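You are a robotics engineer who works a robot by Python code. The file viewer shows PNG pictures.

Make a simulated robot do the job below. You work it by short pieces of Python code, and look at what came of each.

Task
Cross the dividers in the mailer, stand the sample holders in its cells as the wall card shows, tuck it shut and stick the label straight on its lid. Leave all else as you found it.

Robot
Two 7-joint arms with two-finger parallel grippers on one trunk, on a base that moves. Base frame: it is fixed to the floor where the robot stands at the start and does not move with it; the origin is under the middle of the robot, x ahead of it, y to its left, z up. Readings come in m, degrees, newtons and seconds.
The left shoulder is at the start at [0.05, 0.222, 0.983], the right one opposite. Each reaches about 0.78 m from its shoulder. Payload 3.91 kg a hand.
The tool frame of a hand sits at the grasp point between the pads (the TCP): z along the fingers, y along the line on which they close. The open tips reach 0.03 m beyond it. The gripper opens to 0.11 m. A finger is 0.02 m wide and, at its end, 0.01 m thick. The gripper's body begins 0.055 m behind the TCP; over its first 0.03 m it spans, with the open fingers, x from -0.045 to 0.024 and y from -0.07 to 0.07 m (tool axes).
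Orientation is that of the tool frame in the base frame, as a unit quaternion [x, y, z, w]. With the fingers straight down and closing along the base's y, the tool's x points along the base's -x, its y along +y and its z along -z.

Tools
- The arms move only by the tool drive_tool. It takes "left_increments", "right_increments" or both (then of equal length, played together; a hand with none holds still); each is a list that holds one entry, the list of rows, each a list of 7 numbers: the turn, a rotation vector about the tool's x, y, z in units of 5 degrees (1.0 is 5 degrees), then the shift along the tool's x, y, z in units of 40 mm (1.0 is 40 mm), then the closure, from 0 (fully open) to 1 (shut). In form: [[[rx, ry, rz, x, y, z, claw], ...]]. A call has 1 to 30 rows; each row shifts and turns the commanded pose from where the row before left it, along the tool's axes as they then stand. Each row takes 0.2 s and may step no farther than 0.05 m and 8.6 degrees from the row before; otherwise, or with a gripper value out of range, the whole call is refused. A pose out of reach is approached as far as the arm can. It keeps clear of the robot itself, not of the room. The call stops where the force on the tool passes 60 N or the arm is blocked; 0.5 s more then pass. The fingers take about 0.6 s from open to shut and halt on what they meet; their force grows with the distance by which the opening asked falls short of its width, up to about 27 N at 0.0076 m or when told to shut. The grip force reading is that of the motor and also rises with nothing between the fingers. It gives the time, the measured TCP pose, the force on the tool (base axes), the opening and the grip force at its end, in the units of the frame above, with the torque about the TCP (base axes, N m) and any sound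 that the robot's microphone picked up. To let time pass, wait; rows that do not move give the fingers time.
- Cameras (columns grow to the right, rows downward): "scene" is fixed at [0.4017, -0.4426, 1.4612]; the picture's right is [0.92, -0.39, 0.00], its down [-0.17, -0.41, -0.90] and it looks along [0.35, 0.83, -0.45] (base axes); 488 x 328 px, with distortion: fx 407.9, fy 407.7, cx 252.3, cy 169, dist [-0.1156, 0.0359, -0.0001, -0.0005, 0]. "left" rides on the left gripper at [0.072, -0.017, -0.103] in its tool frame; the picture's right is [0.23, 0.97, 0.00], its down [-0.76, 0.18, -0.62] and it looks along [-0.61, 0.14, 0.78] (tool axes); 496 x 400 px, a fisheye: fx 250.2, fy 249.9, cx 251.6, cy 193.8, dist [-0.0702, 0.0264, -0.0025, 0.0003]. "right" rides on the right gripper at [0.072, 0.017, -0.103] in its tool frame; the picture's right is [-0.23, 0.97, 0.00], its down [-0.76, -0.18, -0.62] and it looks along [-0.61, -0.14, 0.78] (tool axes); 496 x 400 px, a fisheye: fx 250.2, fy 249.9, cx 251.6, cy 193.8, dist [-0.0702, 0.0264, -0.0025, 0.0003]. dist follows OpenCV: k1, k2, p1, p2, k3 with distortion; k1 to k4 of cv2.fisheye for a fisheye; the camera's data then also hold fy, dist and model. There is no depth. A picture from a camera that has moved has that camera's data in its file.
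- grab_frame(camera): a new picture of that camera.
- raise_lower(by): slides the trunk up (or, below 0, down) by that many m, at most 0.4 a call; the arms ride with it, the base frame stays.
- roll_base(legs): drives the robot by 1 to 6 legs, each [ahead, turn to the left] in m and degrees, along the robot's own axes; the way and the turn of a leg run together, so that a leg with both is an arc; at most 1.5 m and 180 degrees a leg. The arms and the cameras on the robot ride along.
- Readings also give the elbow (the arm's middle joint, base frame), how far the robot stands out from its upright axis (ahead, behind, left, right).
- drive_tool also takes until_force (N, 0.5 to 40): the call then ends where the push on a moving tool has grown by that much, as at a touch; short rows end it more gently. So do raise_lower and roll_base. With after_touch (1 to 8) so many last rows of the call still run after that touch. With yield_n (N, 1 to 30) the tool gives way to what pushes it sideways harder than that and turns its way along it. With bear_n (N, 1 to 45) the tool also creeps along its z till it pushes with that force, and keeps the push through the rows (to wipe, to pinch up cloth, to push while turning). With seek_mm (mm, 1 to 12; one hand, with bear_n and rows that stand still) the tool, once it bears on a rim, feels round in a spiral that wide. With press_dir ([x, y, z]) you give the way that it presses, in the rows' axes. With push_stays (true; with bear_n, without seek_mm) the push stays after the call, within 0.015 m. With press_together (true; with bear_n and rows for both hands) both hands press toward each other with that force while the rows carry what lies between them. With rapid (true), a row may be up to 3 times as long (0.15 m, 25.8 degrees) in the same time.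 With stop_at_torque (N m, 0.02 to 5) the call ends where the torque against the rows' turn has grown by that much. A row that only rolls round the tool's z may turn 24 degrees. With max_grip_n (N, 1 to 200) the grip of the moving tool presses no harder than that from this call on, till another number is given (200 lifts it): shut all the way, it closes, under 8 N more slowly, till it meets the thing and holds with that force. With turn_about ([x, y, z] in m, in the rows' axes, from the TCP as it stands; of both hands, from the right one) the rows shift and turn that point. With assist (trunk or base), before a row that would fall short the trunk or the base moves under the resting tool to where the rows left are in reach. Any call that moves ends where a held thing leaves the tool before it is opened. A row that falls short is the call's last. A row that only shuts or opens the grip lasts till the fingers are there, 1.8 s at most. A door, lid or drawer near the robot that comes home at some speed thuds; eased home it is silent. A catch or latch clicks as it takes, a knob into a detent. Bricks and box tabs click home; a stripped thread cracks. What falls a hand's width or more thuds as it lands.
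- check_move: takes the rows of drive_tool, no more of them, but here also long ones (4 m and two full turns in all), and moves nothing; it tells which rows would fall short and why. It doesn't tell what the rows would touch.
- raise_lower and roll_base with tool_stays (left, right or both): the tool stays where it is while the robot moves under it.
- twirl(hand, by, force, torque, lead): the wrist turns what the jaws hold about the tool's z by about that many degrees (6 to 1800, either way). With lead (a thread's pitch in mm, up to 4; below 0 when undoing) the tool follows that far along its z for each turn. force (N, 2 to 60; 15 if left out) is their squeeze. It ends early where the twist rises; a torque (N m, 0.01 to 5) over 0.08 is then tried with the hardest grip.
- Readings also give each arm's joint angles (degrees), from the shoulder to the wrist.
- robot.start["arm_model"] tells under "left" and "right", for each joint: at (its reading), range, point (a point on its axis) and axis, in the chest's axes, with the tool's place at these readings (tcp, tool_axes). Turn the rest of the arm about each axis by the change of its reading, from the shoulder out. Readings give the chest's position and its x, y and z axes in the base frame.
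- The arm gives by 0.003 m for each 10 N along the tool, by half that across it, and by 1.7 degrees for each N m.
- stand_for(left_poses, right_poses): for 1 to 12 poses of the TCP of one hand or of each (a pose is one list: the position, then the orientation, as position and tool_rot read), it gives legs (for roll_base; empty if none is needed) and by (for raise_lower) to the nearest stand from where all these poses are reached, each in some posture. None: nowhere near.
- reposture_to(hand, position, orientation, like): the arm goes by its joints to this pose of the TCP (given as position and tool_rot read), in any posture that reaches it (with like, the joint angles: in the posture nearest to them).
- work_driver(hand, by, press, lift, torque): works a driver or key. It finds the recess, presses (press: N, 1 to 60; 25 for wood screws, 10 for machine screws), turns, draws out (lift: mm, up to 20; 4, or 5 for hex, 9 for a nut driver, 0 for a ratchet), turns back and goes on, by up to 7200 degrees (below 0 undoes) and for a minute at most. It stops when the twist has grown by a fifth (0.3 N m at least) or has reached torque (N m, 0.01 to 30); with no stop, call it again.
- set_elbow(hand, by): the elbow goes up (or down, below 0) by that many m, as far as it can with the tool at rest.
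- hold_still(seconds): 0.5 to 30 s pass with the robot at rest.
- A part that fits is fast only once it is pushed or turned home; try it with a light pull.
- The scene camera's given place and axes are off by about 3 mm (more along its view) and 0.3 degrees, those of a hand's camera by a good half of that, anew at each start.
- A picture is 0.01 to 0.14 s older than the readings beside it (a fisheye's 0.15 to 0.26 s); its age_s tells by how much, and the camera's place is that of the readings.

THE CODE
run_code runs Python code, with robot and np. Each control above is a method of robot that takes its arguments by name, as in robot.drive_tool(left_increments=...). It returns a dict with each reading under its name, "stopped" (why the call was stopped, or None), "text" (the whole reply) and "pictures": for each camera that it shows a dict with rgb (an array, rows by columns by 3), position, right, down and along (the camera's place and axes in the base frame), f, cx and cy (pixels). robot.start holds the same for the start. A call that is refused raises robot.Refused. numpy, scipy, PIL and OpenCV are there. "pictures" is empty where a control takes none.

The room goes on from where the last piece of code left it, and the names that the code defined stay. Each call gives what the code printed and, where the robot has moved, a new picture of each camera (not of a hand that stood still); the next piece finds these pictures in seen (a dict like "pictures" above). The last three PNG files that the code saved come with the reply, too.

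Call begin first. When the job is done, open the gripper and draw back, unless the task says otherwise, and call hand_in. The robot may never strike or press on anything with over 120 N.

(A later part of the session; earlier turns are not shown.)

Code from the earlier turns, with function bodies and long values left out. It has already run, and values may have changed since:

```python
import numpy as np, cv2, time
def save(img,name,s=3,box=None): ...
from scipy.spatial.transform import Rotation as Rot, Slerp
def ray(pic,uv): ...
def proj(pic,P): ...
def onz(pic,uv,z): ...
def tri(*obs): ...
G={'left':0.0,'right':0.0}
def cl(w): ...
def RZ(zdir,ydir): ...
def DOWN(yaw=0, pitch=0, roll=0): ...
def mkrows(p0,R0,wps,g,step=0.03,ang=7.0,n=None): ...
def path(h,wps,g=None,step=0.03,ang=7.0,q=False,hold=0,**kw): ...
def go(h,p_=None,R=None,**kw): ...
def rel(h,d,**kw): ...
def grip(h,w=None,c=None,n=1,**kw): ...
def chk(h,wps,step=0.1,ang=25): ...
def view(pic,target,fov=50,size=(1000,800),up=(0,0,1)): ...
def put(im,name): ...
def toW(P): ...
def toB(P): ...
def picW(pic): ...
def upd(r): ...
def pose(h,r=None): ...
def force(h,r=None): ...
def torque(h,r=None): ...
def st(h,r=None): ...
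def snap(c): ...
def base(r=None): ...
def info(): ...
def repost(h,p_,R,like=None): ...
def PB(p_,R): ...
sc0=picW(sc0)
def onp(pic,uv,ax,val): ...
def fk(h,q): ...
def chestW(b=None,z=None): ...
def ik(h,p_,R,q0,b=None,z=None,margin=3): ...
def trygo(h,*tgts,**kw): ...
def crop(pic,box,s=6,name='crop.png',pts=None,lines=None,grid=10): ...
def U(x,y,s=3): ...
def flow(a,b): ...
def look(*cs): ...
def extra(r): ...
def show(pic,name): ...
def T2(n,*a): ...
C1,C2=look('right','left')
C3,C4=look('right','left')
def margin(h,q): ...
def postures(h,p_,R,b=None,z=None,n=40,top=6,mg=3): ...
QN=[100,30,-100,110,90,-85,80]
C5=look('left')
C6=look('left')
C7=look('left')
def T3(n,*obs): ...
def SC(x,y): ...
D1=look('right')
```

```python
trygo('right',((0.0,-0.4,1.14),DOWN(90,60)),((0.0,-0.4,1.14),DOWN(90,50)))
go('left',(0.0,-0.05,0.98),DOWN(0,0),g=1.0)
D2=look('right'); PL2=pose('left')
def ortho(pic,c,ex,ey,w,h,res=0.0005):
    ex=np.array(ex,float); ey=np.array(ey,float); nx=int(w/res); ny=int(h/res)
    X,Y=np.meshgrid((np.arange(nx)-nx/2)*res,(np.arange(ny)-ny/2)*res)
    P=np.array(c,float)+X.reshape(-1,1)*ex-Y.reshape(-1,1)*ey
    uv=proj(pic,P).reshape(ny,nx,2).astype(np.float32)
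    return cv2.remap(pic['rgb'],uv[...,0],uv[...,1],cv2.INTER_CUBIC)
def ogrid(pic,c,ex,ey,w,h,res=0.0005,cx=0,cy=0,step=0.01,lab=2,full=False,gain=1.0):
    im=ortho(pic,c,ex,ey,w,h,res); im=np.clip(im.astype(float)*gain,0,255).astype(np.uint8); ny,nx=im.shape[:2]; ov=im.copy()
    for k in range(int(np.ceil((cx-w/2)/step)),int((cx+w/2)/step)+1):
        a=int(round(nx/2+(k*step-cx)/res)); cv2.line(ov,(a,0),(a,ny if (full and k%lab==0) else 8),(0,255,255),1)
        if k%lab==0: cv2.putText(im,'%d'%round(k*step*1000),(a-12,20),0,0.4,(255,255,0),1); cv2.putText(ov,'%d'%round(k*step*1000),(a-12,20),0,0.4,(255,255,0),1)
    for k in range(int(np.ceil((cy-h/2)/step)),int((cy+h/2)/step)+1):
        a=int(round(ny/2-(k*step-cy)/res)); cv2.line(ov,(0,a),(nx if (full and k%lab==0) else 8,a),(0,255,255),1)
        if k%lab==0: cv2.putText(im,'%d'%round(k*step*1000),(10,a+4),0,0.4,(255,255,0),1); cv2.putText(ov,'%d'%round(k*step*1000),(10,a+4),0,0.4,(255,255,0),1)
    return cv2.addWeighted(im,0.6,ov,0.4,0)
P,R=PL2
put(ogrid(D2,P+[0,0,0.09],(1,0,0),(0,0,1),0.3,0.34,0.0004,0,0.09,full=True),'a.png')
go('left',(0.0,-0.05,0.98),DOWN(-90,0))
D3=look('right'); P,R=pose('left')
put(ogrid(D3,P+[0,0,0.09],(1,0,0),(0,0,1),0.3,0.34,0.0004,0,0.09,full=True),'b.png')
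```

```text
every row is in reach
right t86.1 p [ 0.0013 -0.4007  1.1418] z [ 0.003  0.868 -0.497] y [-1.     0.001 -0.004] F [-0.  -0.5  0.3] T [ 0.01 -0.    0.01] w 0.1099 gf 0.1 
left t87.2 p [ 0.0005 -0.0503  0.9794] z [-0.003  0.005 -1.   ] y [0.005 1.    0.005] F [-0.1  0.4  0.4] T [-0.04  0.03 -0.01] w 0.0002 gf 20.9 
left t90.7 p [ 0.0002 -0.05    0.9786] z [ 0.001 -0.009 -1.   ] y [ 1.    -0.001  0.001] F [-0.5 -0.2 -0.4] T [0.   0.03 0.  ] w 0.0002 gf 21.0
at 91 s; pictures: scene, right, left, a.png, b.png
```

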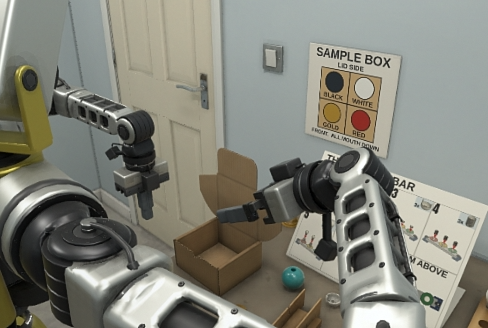

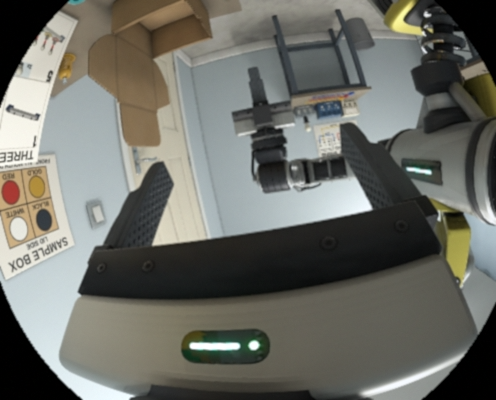

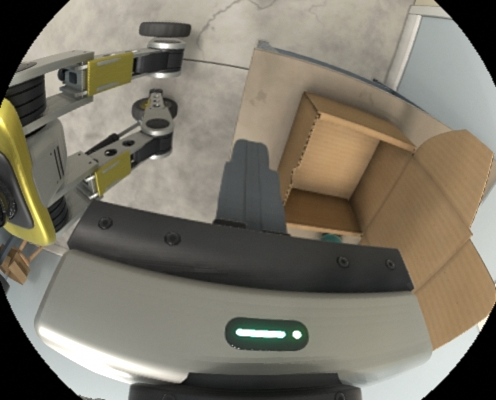

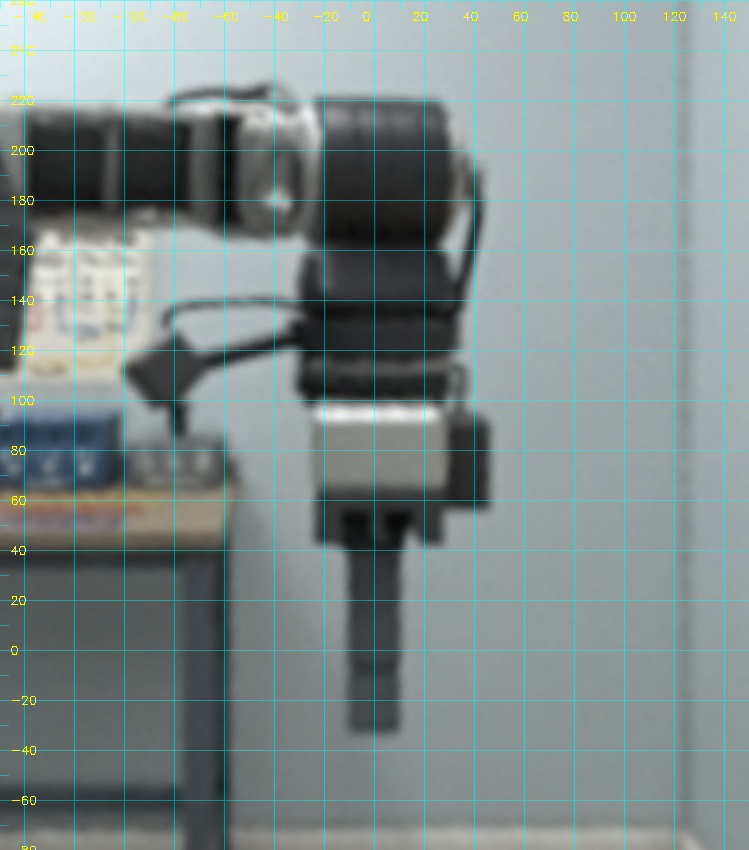

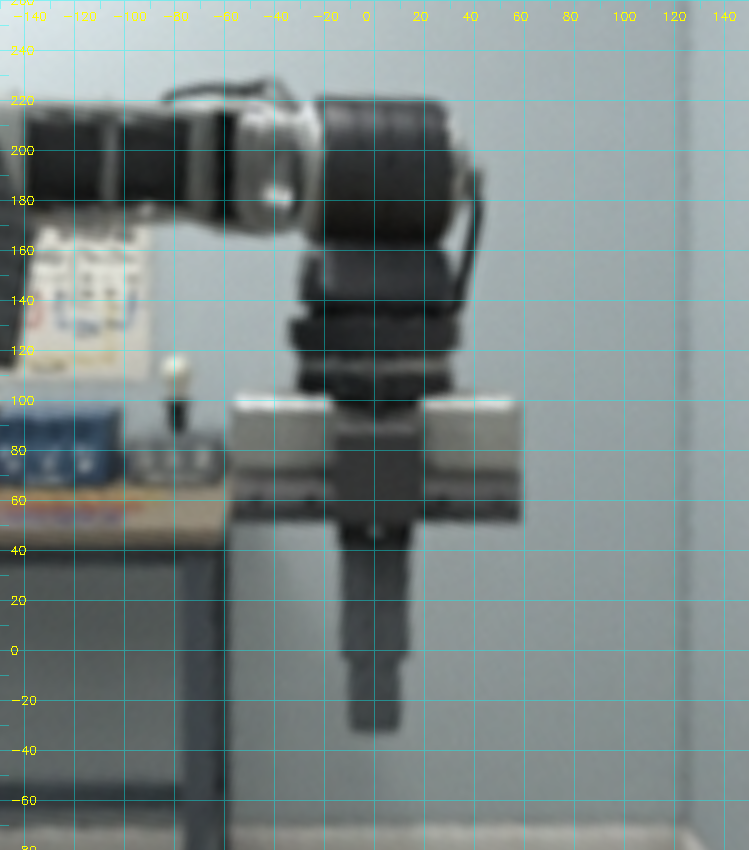

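```python
go('left',(0.0,0.08,1.05),DOWN(-45,10),g=0.0)
trygo('right',((0.06,-0.42,1.02),DOWN(7,0)))
trygo('right',((0.118,-0.382,0.9),DOWN(7,0)),g=cl(0.07))
E1=look('right'); show(E1,'a.png')
trygo('right',((0.118,-0.44,0.9),DOWN(75,10)))
E2=look('right'); show(E2,'b.png')
```

```text
left t93.1 p [0.0002 0.079  1.0503] z [ 0.119 -0.122 -0.985] y [ 0.707  0.707 -0.002] F [-0.4 -0.7  0.2] T [ 0.01 -0.   -0.02] w 0.1102 gf 0.0 
every row is in reach
right t96.6 p [ 0.0592 -0.4192  1.0179] z [-0.004 -0.001 -1.   ] y [-0.116  0.993 -0.001] F [0.5 0.3 0.8] T [0.03 0.01 0.02] w 0.1099 gf 0.1 
every row is in reach
right t98.0 p [ 0.1164 -0.3823  0.9   ] z [-0.001  0.004 -1.   ] y [-0.126  0.992  0.004] F [-0.1  0.  -0.7] T [ 0.   -0.02  0.02] w 0.0698 gf 0.0 
every row is in reach
right t100.8 p [ 0.1173 -0.4378  0.8999] z [ 0.047  0.16  -0.986] y [-0.965  0.263 -0.004] F [0.  1.3 0. ] T [-0.01 -0.01  0.  ] w 0.0698 gf 0.0
at 101 s; pictures: scene, right, left, a.png, b.png
```

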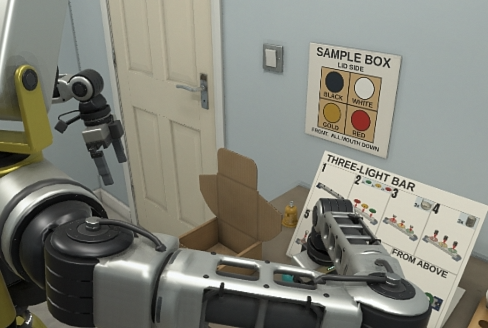

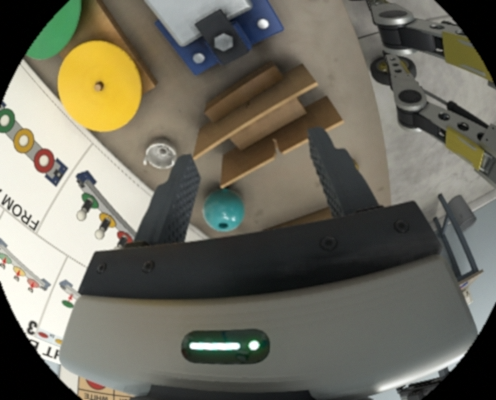

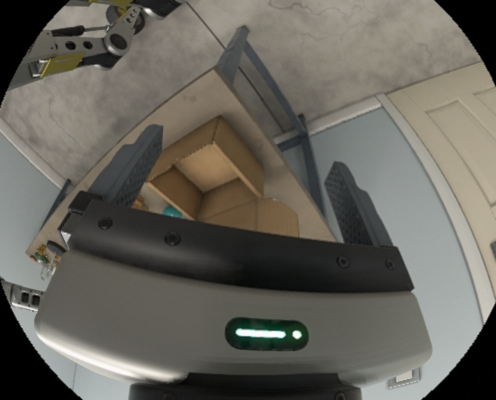

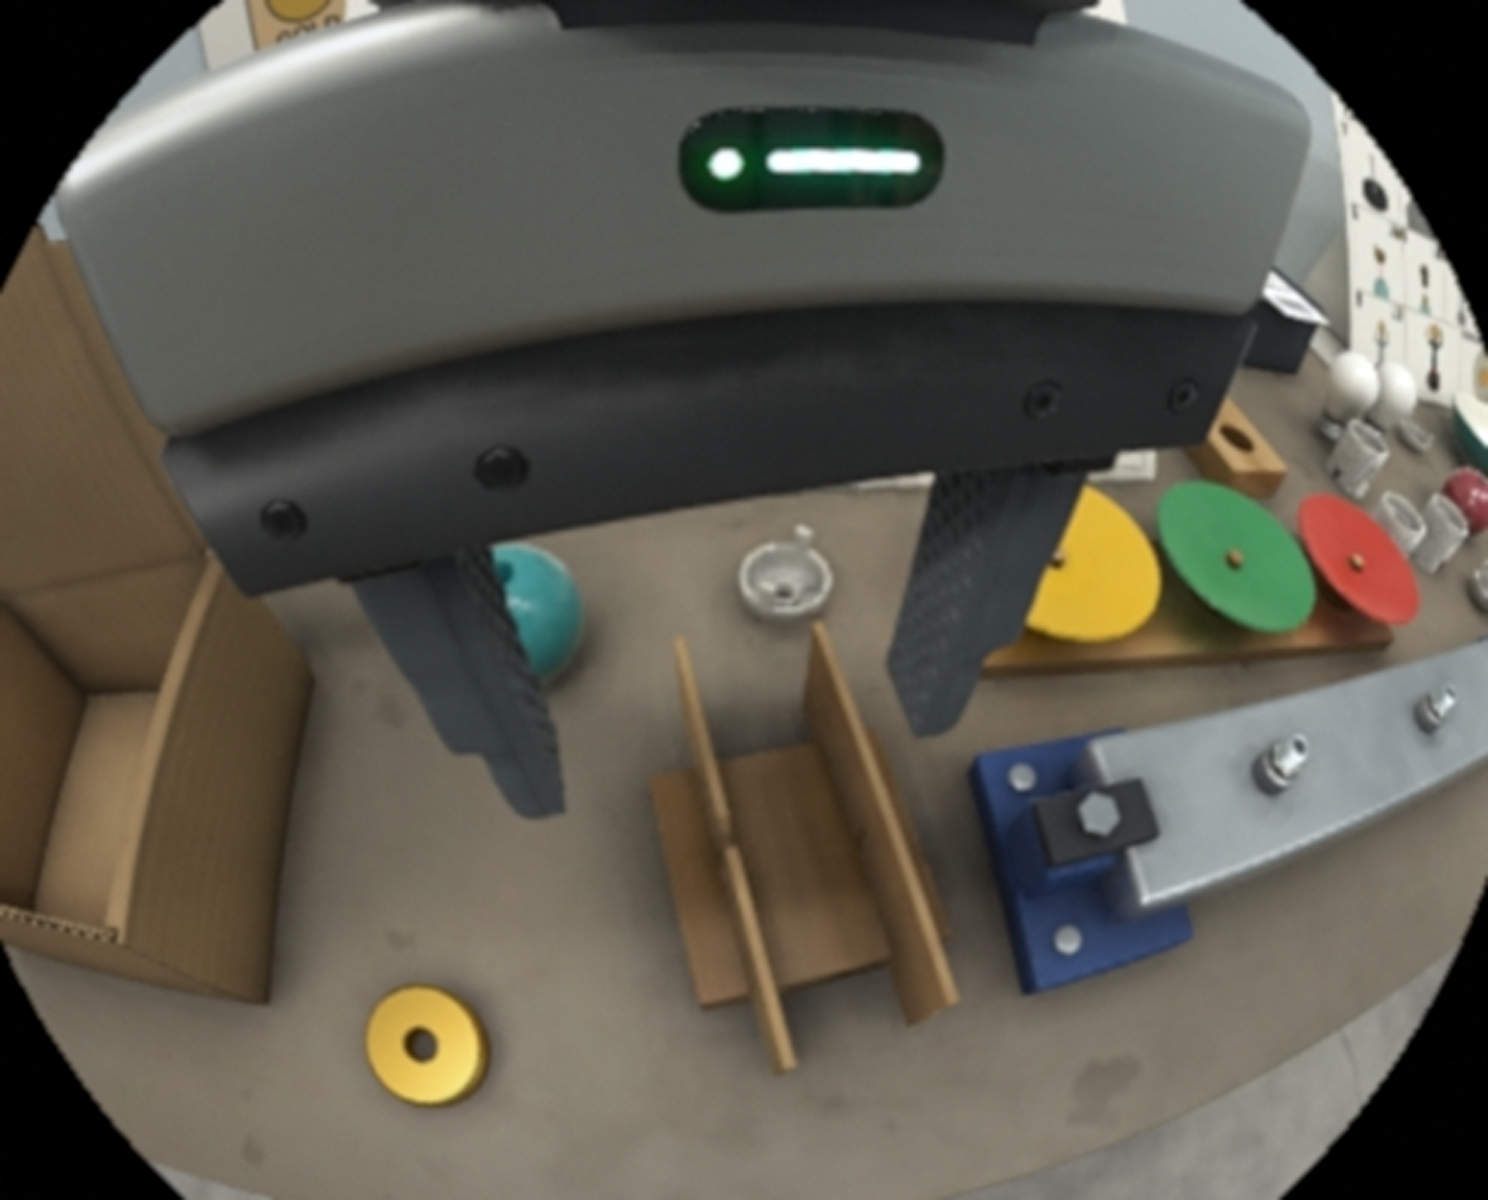

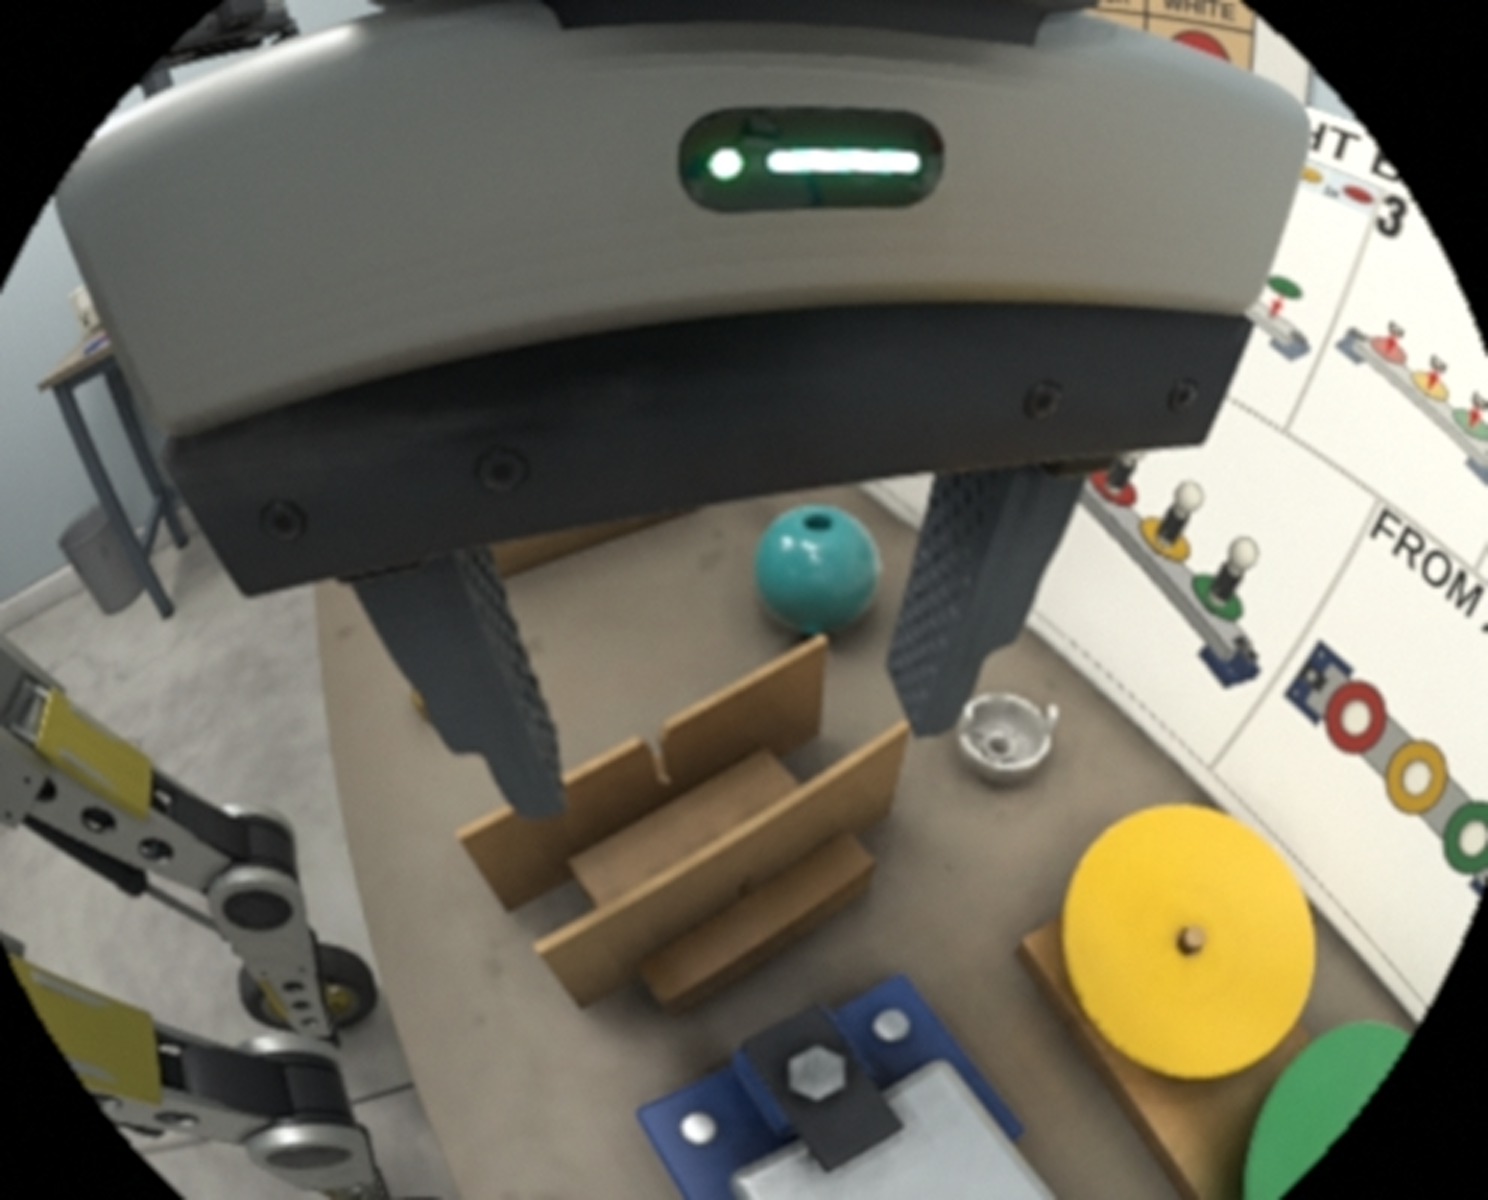

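```python
a=T2('d1 far',E1,(680,638),E2,(824,636)); b=T2('d1 near',E1,(788,1067),E2,(458,836))
c=T2('d2 far',E1,(818,623),E2,(908,726)); d=T2('d2 near',E1,(952,1000),E2,(537,947))
T2('d2 near bot',E1,(910,1023),E2,(582,1006))
for u,v in ((a,b),(c,d)): print('mid',(u+v)/2,'len',np.linalg.norm(u-v),'yaw',np.degrees(np.arctan2(*(u-v)[1::-1])))
m=(a+b)/2; e=(a-b); e[2]=0; e/=np.linalg.norm(e)
put(ogrid(E2,m+[0,0,-0.02],e,(0,0,1),0.17,0.08,0.0002,0,-0.02,step=0.005),'a.png')
put(ogrid(E1,m,(0,-1,0),(1,0,0),0.14,0.18,0.0002,-m[1],m[0],step=0.005),'b.png')
```

```text
d1 far [ 0.1823 -0.3727  0.8165] [1.0, 1.0]
d1 near [ 0.0501 -0.3891  0.8149] [0.6, 0.6]
d2 far [ 0.1847 -0.417   0.8144] [0.5, 0.5]
d2 near [ 0.0602 -0.4322  0.8161] [0.4, 0.4]
d2 near bot [ 0.0608 -0.4326  0.7656] [0.7, 0.7]
mid [ 0.1162 -0.3809  0.8157] len 0.13323798081006105 yaw 7.080655520032143
mid [ 0.1224 -0.4246  0.8153] len 0.12545049814323447 yaw 6.936960744932109
at 101 s; pictures: a.png, b.png
```

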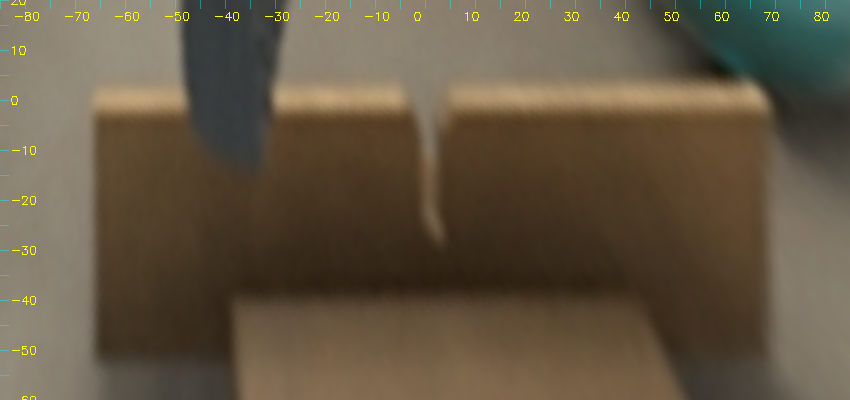

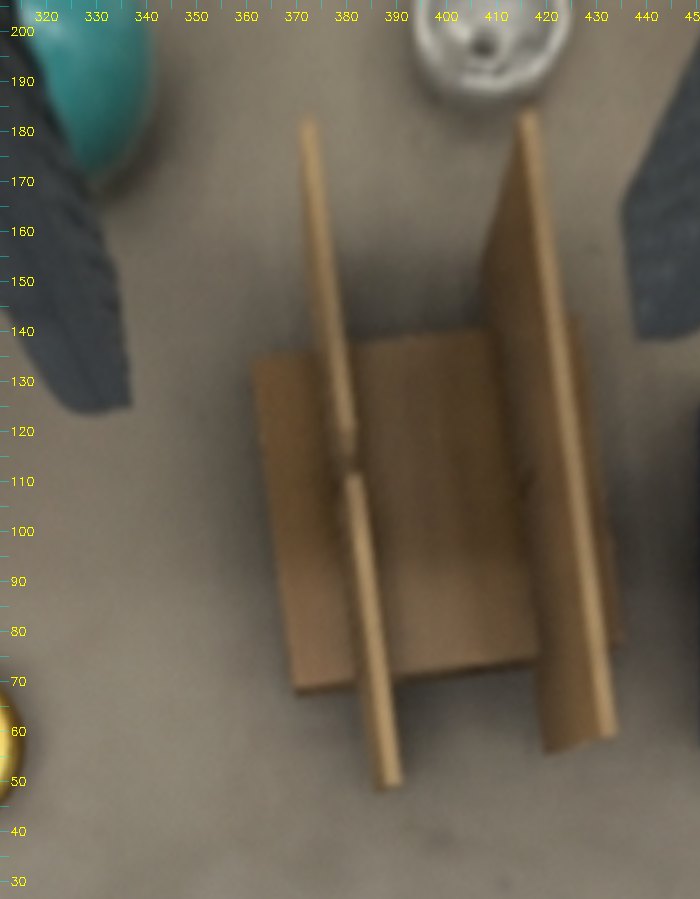

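```python
def fine(h,p_,R,tol=0.0008,n=2,**kw):
    r=go(h,p_,R,q=True,hold=1,**kw)
    for i in range(n):
        if r['stopped']: break
        P,Q=pose(h)
        if np.linalg.norm(P-np.array(p_))<tol and np.degrees((Q.inv()*R).magnitude())<0.5: break
        r=go(h,p_,R,q=True,hold=1)
    st(h); return r
fine('right',(0.1162,-0.3809,0.875),DOWN(7),g=cl(0.022))
fine('right',(0.1162,-0.3809,0.852),DOWN(7))
E3=look('right'); show(E3,'a.png')
```

```text
right t104.7 p [ 0.1157 -0.3795  0.8748] z [ 0.003 -0.005 -1.   ] y [-0.123  0.992 -0.005] F [ 0.6  0.5 -0.6] T [-0.01  0.02  0.01] w 0.0215 gf 0.1 
right t105.8 p [ 0.1161 -0.3807  0.8525] z [-0.002  0.    -1.   ] y [-0.125  0.992  0.001] F [-1.   0.2  0.2] T [ 0.    0.01 -0.01] w 0.0215 gf 0.1
at 106 s; pictures: scene, right, a.png
```

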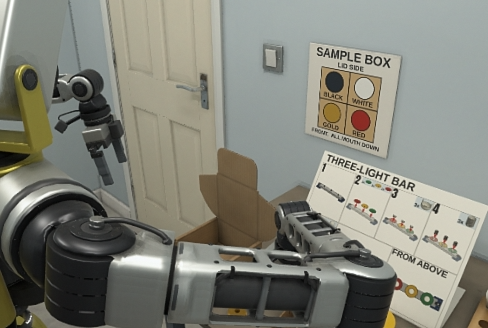

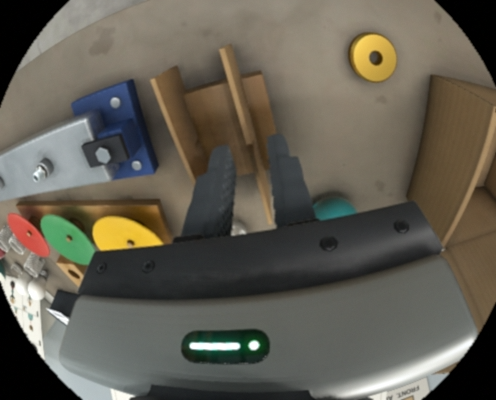

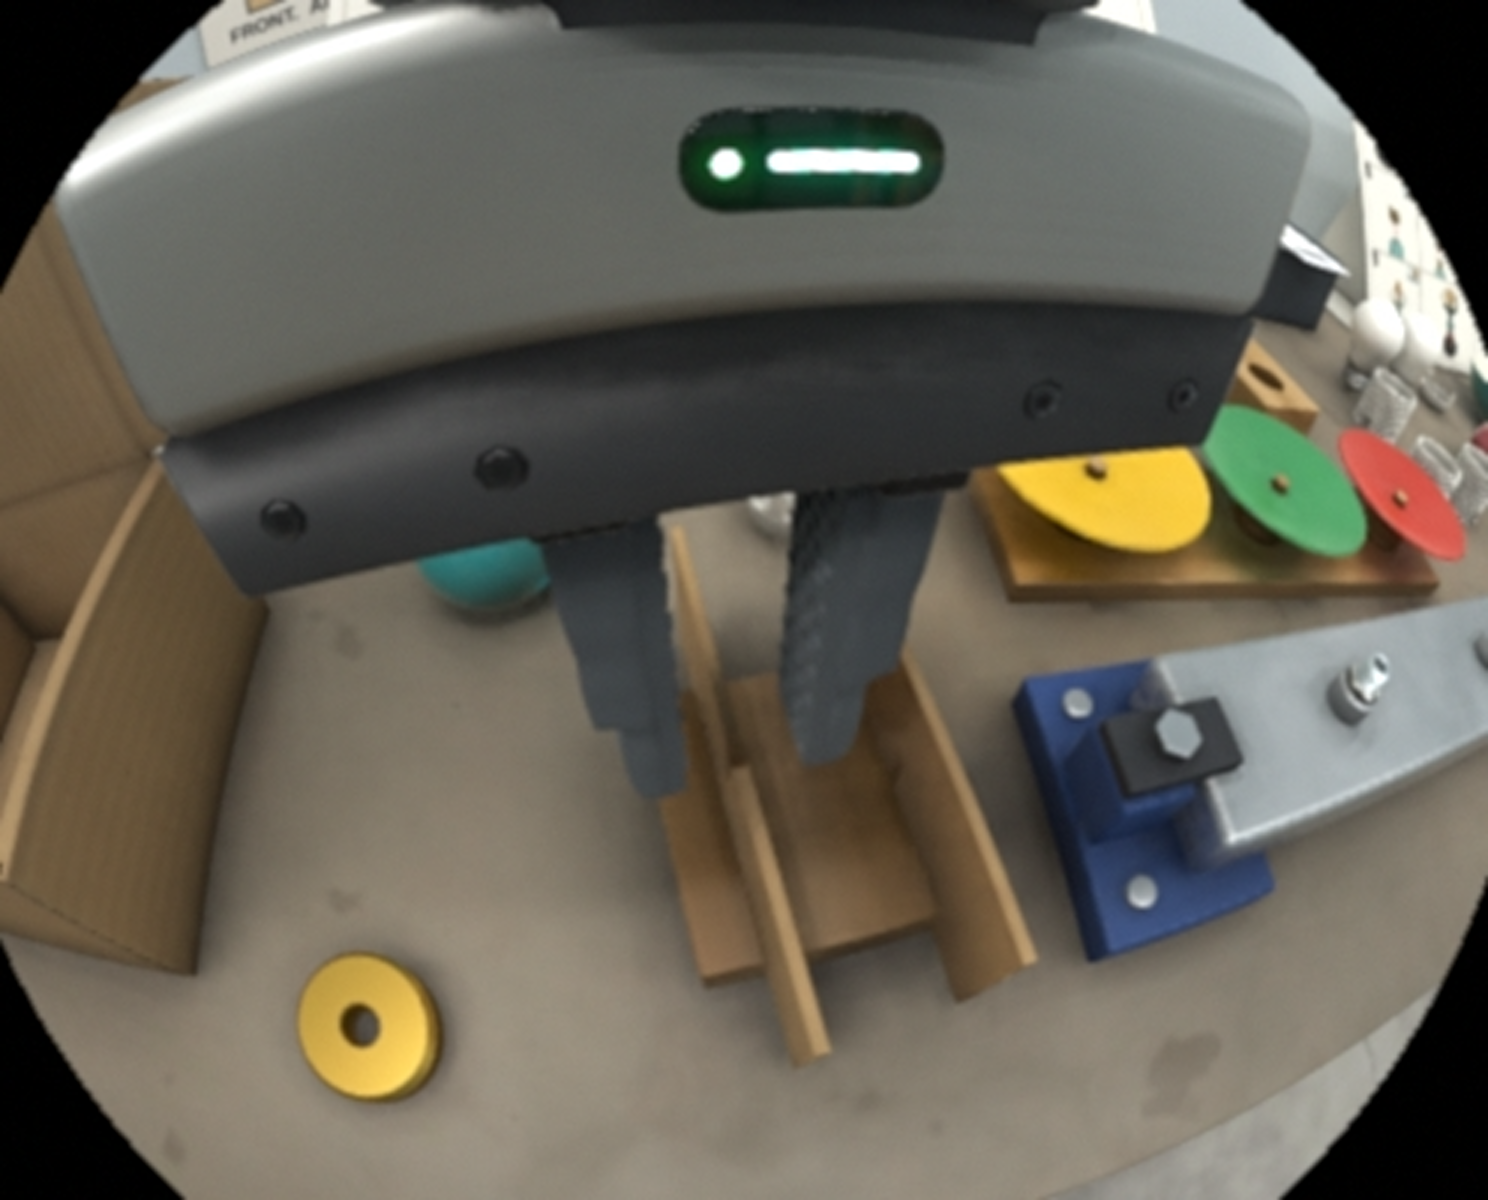

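```python
def invU(uv): return ((495-uv[0]+.5)*3-.5,(399-uv[1]+.5)*3-.5)
P,R=pose('right')
print([np.round(invU(proj(E3,P+R.apply([0.01,y,0.03])))) for y in (0.01075,0,-0.01075)])
print(onz(E3,[U(816,1052),U(738,770),U(677,528)],0.8157))
fine('right',(0.1162,-0.3807,0.826),DOWN(7))
grip('right',c=1.0,max_grip_n=14)
r=upd(robot.hold_still(seconds=0.5)); st('right')
rel('right',(0,0,0.045),step=0.008,hold=2)
E4=look('right'); show(E4,'a.png')
```

```text
[array([689., 786.]), array([742., 775.]), array([795., 763.])]
[[ 0.0497 -0.3892  0.8157]
 [ 0.1106 -0.3817  0.8157]
 [ 0.1823 -0.3735  0.8157]]
right t108.1 p [ 0.1157 -0.3835  0.8258] z [ 0.003  0.004 -1.   ] y [-0.118  0.993  0.003] F [0.2 1.2 0.4] T [ 0.02 -0.01  0.  ] w 0.0215 gf 0.1 
right t109.7 p [ 0.1156 -0.3834  0.8258] z [ 0.003  0.004 -1.   ] y [-0.118  0.993  0.003] F [-0.1 -0.5 -0.2] T [ 0.02 -0.02  0.01] w 0.0026 gf 14.1 
right t110.2 p [ 0.1156 -0.3834  0.8258] z [ 0.003  0.004 -1.   ] y [-0.118  0.993  0.003] F [-0.3  0.1 -0.4] T [0.01 0.01 0.02] w 0.0026 gf 13.8 
right t111.9 p [ 0.1148 -0.3809  0.8708] z [ 0.     0.002 -1.   ] y [-0.118  0.993  0.002] F [-0.4  0.1 -0.2] T [-0.01  0.03 -0.02] w 0.0026 gf 13.9
at 112 s; pictures: scene, right, a.png
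```

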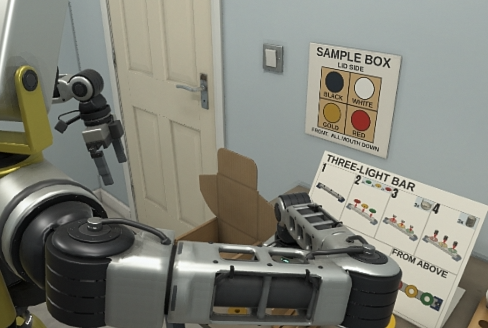

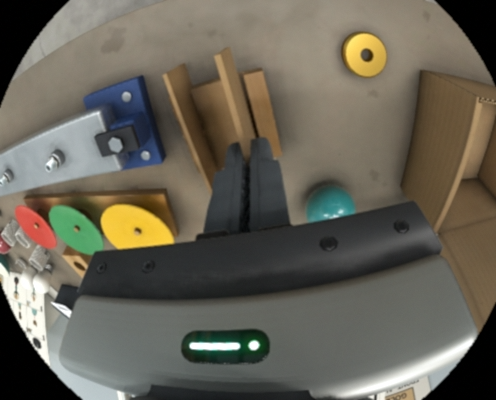

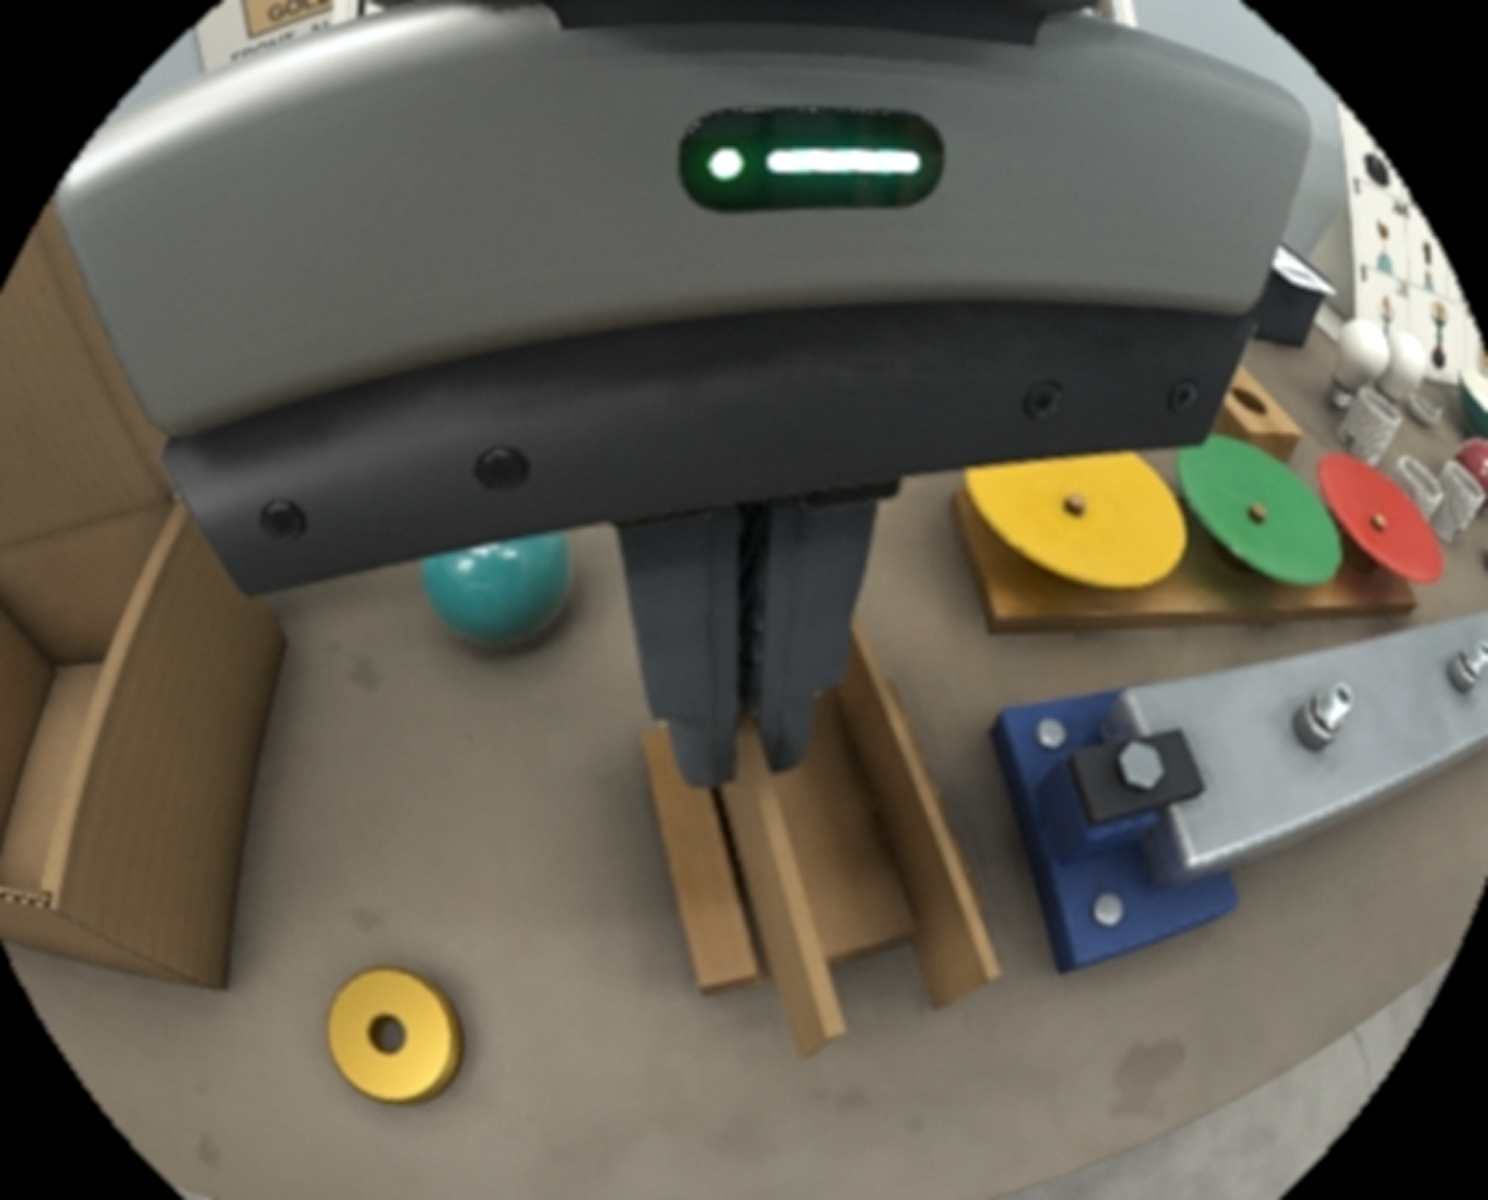

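```python
go('right',(0.116,-0.381,0.95),DOWN(7))
for d in ((0,0.005,0),(0,-0.005,0),(0,0,-0.02),(0.002,0,0),(0,0,0.02),(0,0.001,0),(0,0.001,0)):
    P0=pose('right')[0]; rel('right',d,q=True); P1=pose('right')[0]
    upd(robot.hold_still(seconds=0.5)); P2=pose('right')[0]
    upd(robot.hold_still(seconds=0.5)); P3=pose('right')[0]
    print(d,((P1-P0)*1000).round(1),((P2-P0)*1000).round(1),((P3-P0)*1000).round(1),P3,pose('right')[1].as_matrix()[:,2].round(3))
```

```text
right t113.5 p [ 0.1164 -0.3809  0.9506] z [ 0.     0.002 -1.   ] y [-0.118  0.993  0.002] F [-0.1  0.3  0.8] T [-0.   -0.01 -0.04] w 0.0026 gf 13.9 
(0, 0.005, 0) [-0.6  2.7  0.7] [-0.7  2.6  1.1] [-0.7  2.5  1.1] [ 0.1157 -0.3784  0.9517] [ 0.003  0.004 -1.   ]
(0, -0.005, 0) [ 1. -3. -2.] [ 0.8 -3.1 -2. ] [ 0.9 -3.1 -2. ] [ 0.1167 -0.3816  0.9497] [ 0.003  0.004 -1.   ]
(0, 0, -0.02) [  0.1   0.6 -18. ] [ -0.1   0.8 -18. ] [ -0.1   0.8 -18. ] [ 0.1166 -0.3808  0.9317] [ 0.003  0.004 -1.   ]
(0.002, 0, 0) [ 1.2 -0.4  0.1] [ 1.2 -0.2  0.1] [ 1.2 -0.2  0.1] [ 0.1178 -0.381   0.9318] [ 0.003  0.004 -1.   ]
(0, 0, 0.02) [ 0.7 -0.6 20.1] [ 0.8 -0.6 19.6] [ 1.9  0.6 19.6] [ 0.1197 -0.3804  0.9514] [ 0.003  0.004 -1.   ]
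(0, 0.001, 0) [-1.  -0.2 -0.2] [-1.  -0.1 -0.3] [-1.  -0.1 -0.3] [ 0.1187 -0.3805  0.9511] [ 0.003  0.004 -1.   ]
(0, 0.001, 0) [0.8 0.4 0. ] [ 0.7  0.4 -0.1] [ 0.8  0.3 -0.1] [ 0.1195 -0.3802  0.951 ] [ 0.003  0.004 -1.   ]
at 125 s; pictures: scene, right
```

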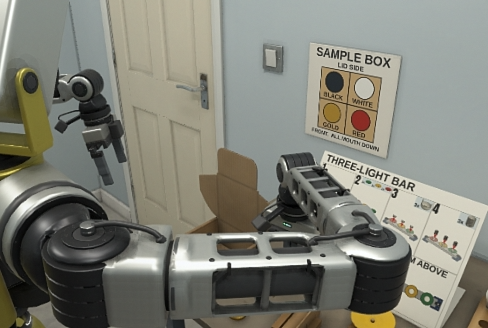

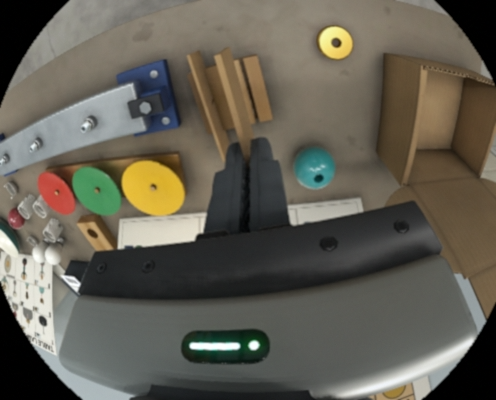

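```python
CMD={'left':None,'right':None}
def reset(h=None):
    for k in ([h] if h else ['left','right']): CMD[k]=None
def cmd(h):
    if CMD[h] is None: P,R=pose(h); CMD[h]=[P,R,1]
    return CMD[h][0],CMD[h][1]
def integ(P,R,rows):
    for r_ in rows:
        P=P+R.apply(np.array(r_[3:6])*0.04); R=R*Rot.from_rotvec(np.radians(np.array(r_[:3])*5))
    return P,R
def track(h,rows,r,special=False):
    if r['stopped'] or special or CMD[h] is None: CMD[h]=None; return
    P,R=integ(CMD[h][0],CMD[h][1],rows); n=CMD[h][2]
    Pm,Rm=pose(h,r); dp=Pm-P; dr=(Rm*R.inv()).as_rotvec()
    if np.linalg.norm(force(h,r))>2.5: CMD[h]=[P,R,n]; return
    if np.linalg.norm(dp)>0.006 or np.linalg.norm(dr)>0.04:
        print('   (off by',(dp*1000).round(1),np.degrees(dr).round(1),')'); CMD[h]=None; return
    k=1/(n+1); CMD[h]=[P+k*dp,Rot.from_rotvec(k*dr)*R,min(n+1,5)]
def path(h,wps,g=None,step=0.03,ang=7.0,q=False,hold=0,**kw):
    if g is not None: G[h]=g
    p0,R0=cmd(h)
    rows=mkrows(p0,R0,wps,G[h],step,ang)
    G[h]=rows[-1][6]
    rows+= [[0,0,0,0,0,0,G[h]]]*hold
    while rows:
        part=rows[:30]; rows=rows[30:]
        r=upd(robot.drive_tool(**{h+'_increments':[part]},**kw))
        track(h,part,r,special=any(k in kw for k in ('bear_n','yield_n','assist','turn_about')))
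        extra(r)
        if r['stopped']: break
    if not q: st(h)
    return r
def rel(h,d,**kw): return go(h,cmd(h)[0]+np.array(d,float),None,**kw)
def chk(h,wps,step=0.1,ang=25,q=False):
    p0,R0=cmd(h); rows=mkrows(p0,R0,wps,G[h],step,ang)
    r=robot.check_move(**{h+'_increments':[rows]})
    if not q or 'every row' not in r['text']: print(r['text'])
    return r
def trygo(h,*tgts,**kw):
    for tgt in tgts:
        a=chk(h,[tgt],q=True)
        if 'every row' in a['text']: return go(h,*tgt,**kw)
    print('NOT MOVED')
def trypath(h,wps,**kw):
    a=chk(h,wps,q=True)
    if 'every row' in a['text']: return path(h,wps,**kw)
    raise Exception('NOT MOVED')
_rep=repost
def repost(h,p_,R,like=None):
    reset(h); return _rep(h,p_,R,like)
def roll(legs,**kw):
    reset(); r=upd(robot.roll_base(legs=[[float(a),float(b)] for a,b in legs],**kw)); extra(r); print('base',base()); return r
def trunk(by,**kw):
    reset(); r=upd(robot.raise_lower(by=float(by),**kw)); extra(r); print('chest z',r['chest position'][2]); return r
go('left',(-0.02,0.1,1.02),DOWN(-45,25))
trypath('right',[((0.11,-0.36,0.96),DOWN(90)),((0.13,-0.126,0.94),DOWN(90))])
go('right',(0.1445,-0.126,0.925),DOWN(90.3))
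F1,F2=look('right','left'); show(F1,'a.png'); show(F2,'b.png'); info()
```

```text
left t126.2 p [-0.0199  0.102   1.0215] z [ 0.301 -0.3   -0.905] y [0.708 0.706 0.001] F [-0.1 -0.2  0.3] T [ 0.01 -0.03  0.01] w 0.1102 gf 0.1 
right t130.6 p [ 0.1302 -0.1255  0.937 ] z [-0.003 -0.002 -1.   ] y [-1.     0.002  0.003] F [ 0.3  0.5 -0.3] T [0.   0.   0.03] w 0.0026 gf 13.9 
right t131.2 p [ 0.1448 -0.1261  0.925 ] z [-0.006  0.001 -1.   ] y [-1.    -0.009  0.006] F [-0.2 -0.1 -0.6] T [-0.   -0.05  0.01] w 0.0026 gf 14.1 
base [-0.3289 -0.201  -0.3   ] chest z 1.1836 out [0.531, 0.293, 0.58, 0.293] trunk [-0.425, 0.057]
left t131.7 p [-0.0197  0.102   1.0215] z [ 0.299 -0.299 -0.906] y [0.708 0.706 0.   ] F [-0.1  0.  -0.3] T [0.01 0.01 0.  ] w 0.1102 gf 0.0 
    joints [97.9, 101.7, -95.0, 138.9, 94.4, -68.1, -8.1] elbow [-0.3156  0.318   1.1782]
right t131.7 p [ 0.1449 -0.1263  0.9249] z [-0.004  0.002 -1.   ] y [-1.    -0.009  0.004] F [-0.4  0.4 -0.5] T [-0.03 -0.01 -0.03] w 0.0026 gf 13.8 
    joints [82.1, -4.4, -92.2, 61.7, 84.0, -84.9, -24.1] elbow [ 0.0135 -0.3832  1.1409]
at 132 s; pictures: scene, right, left, a.png, b.png
```

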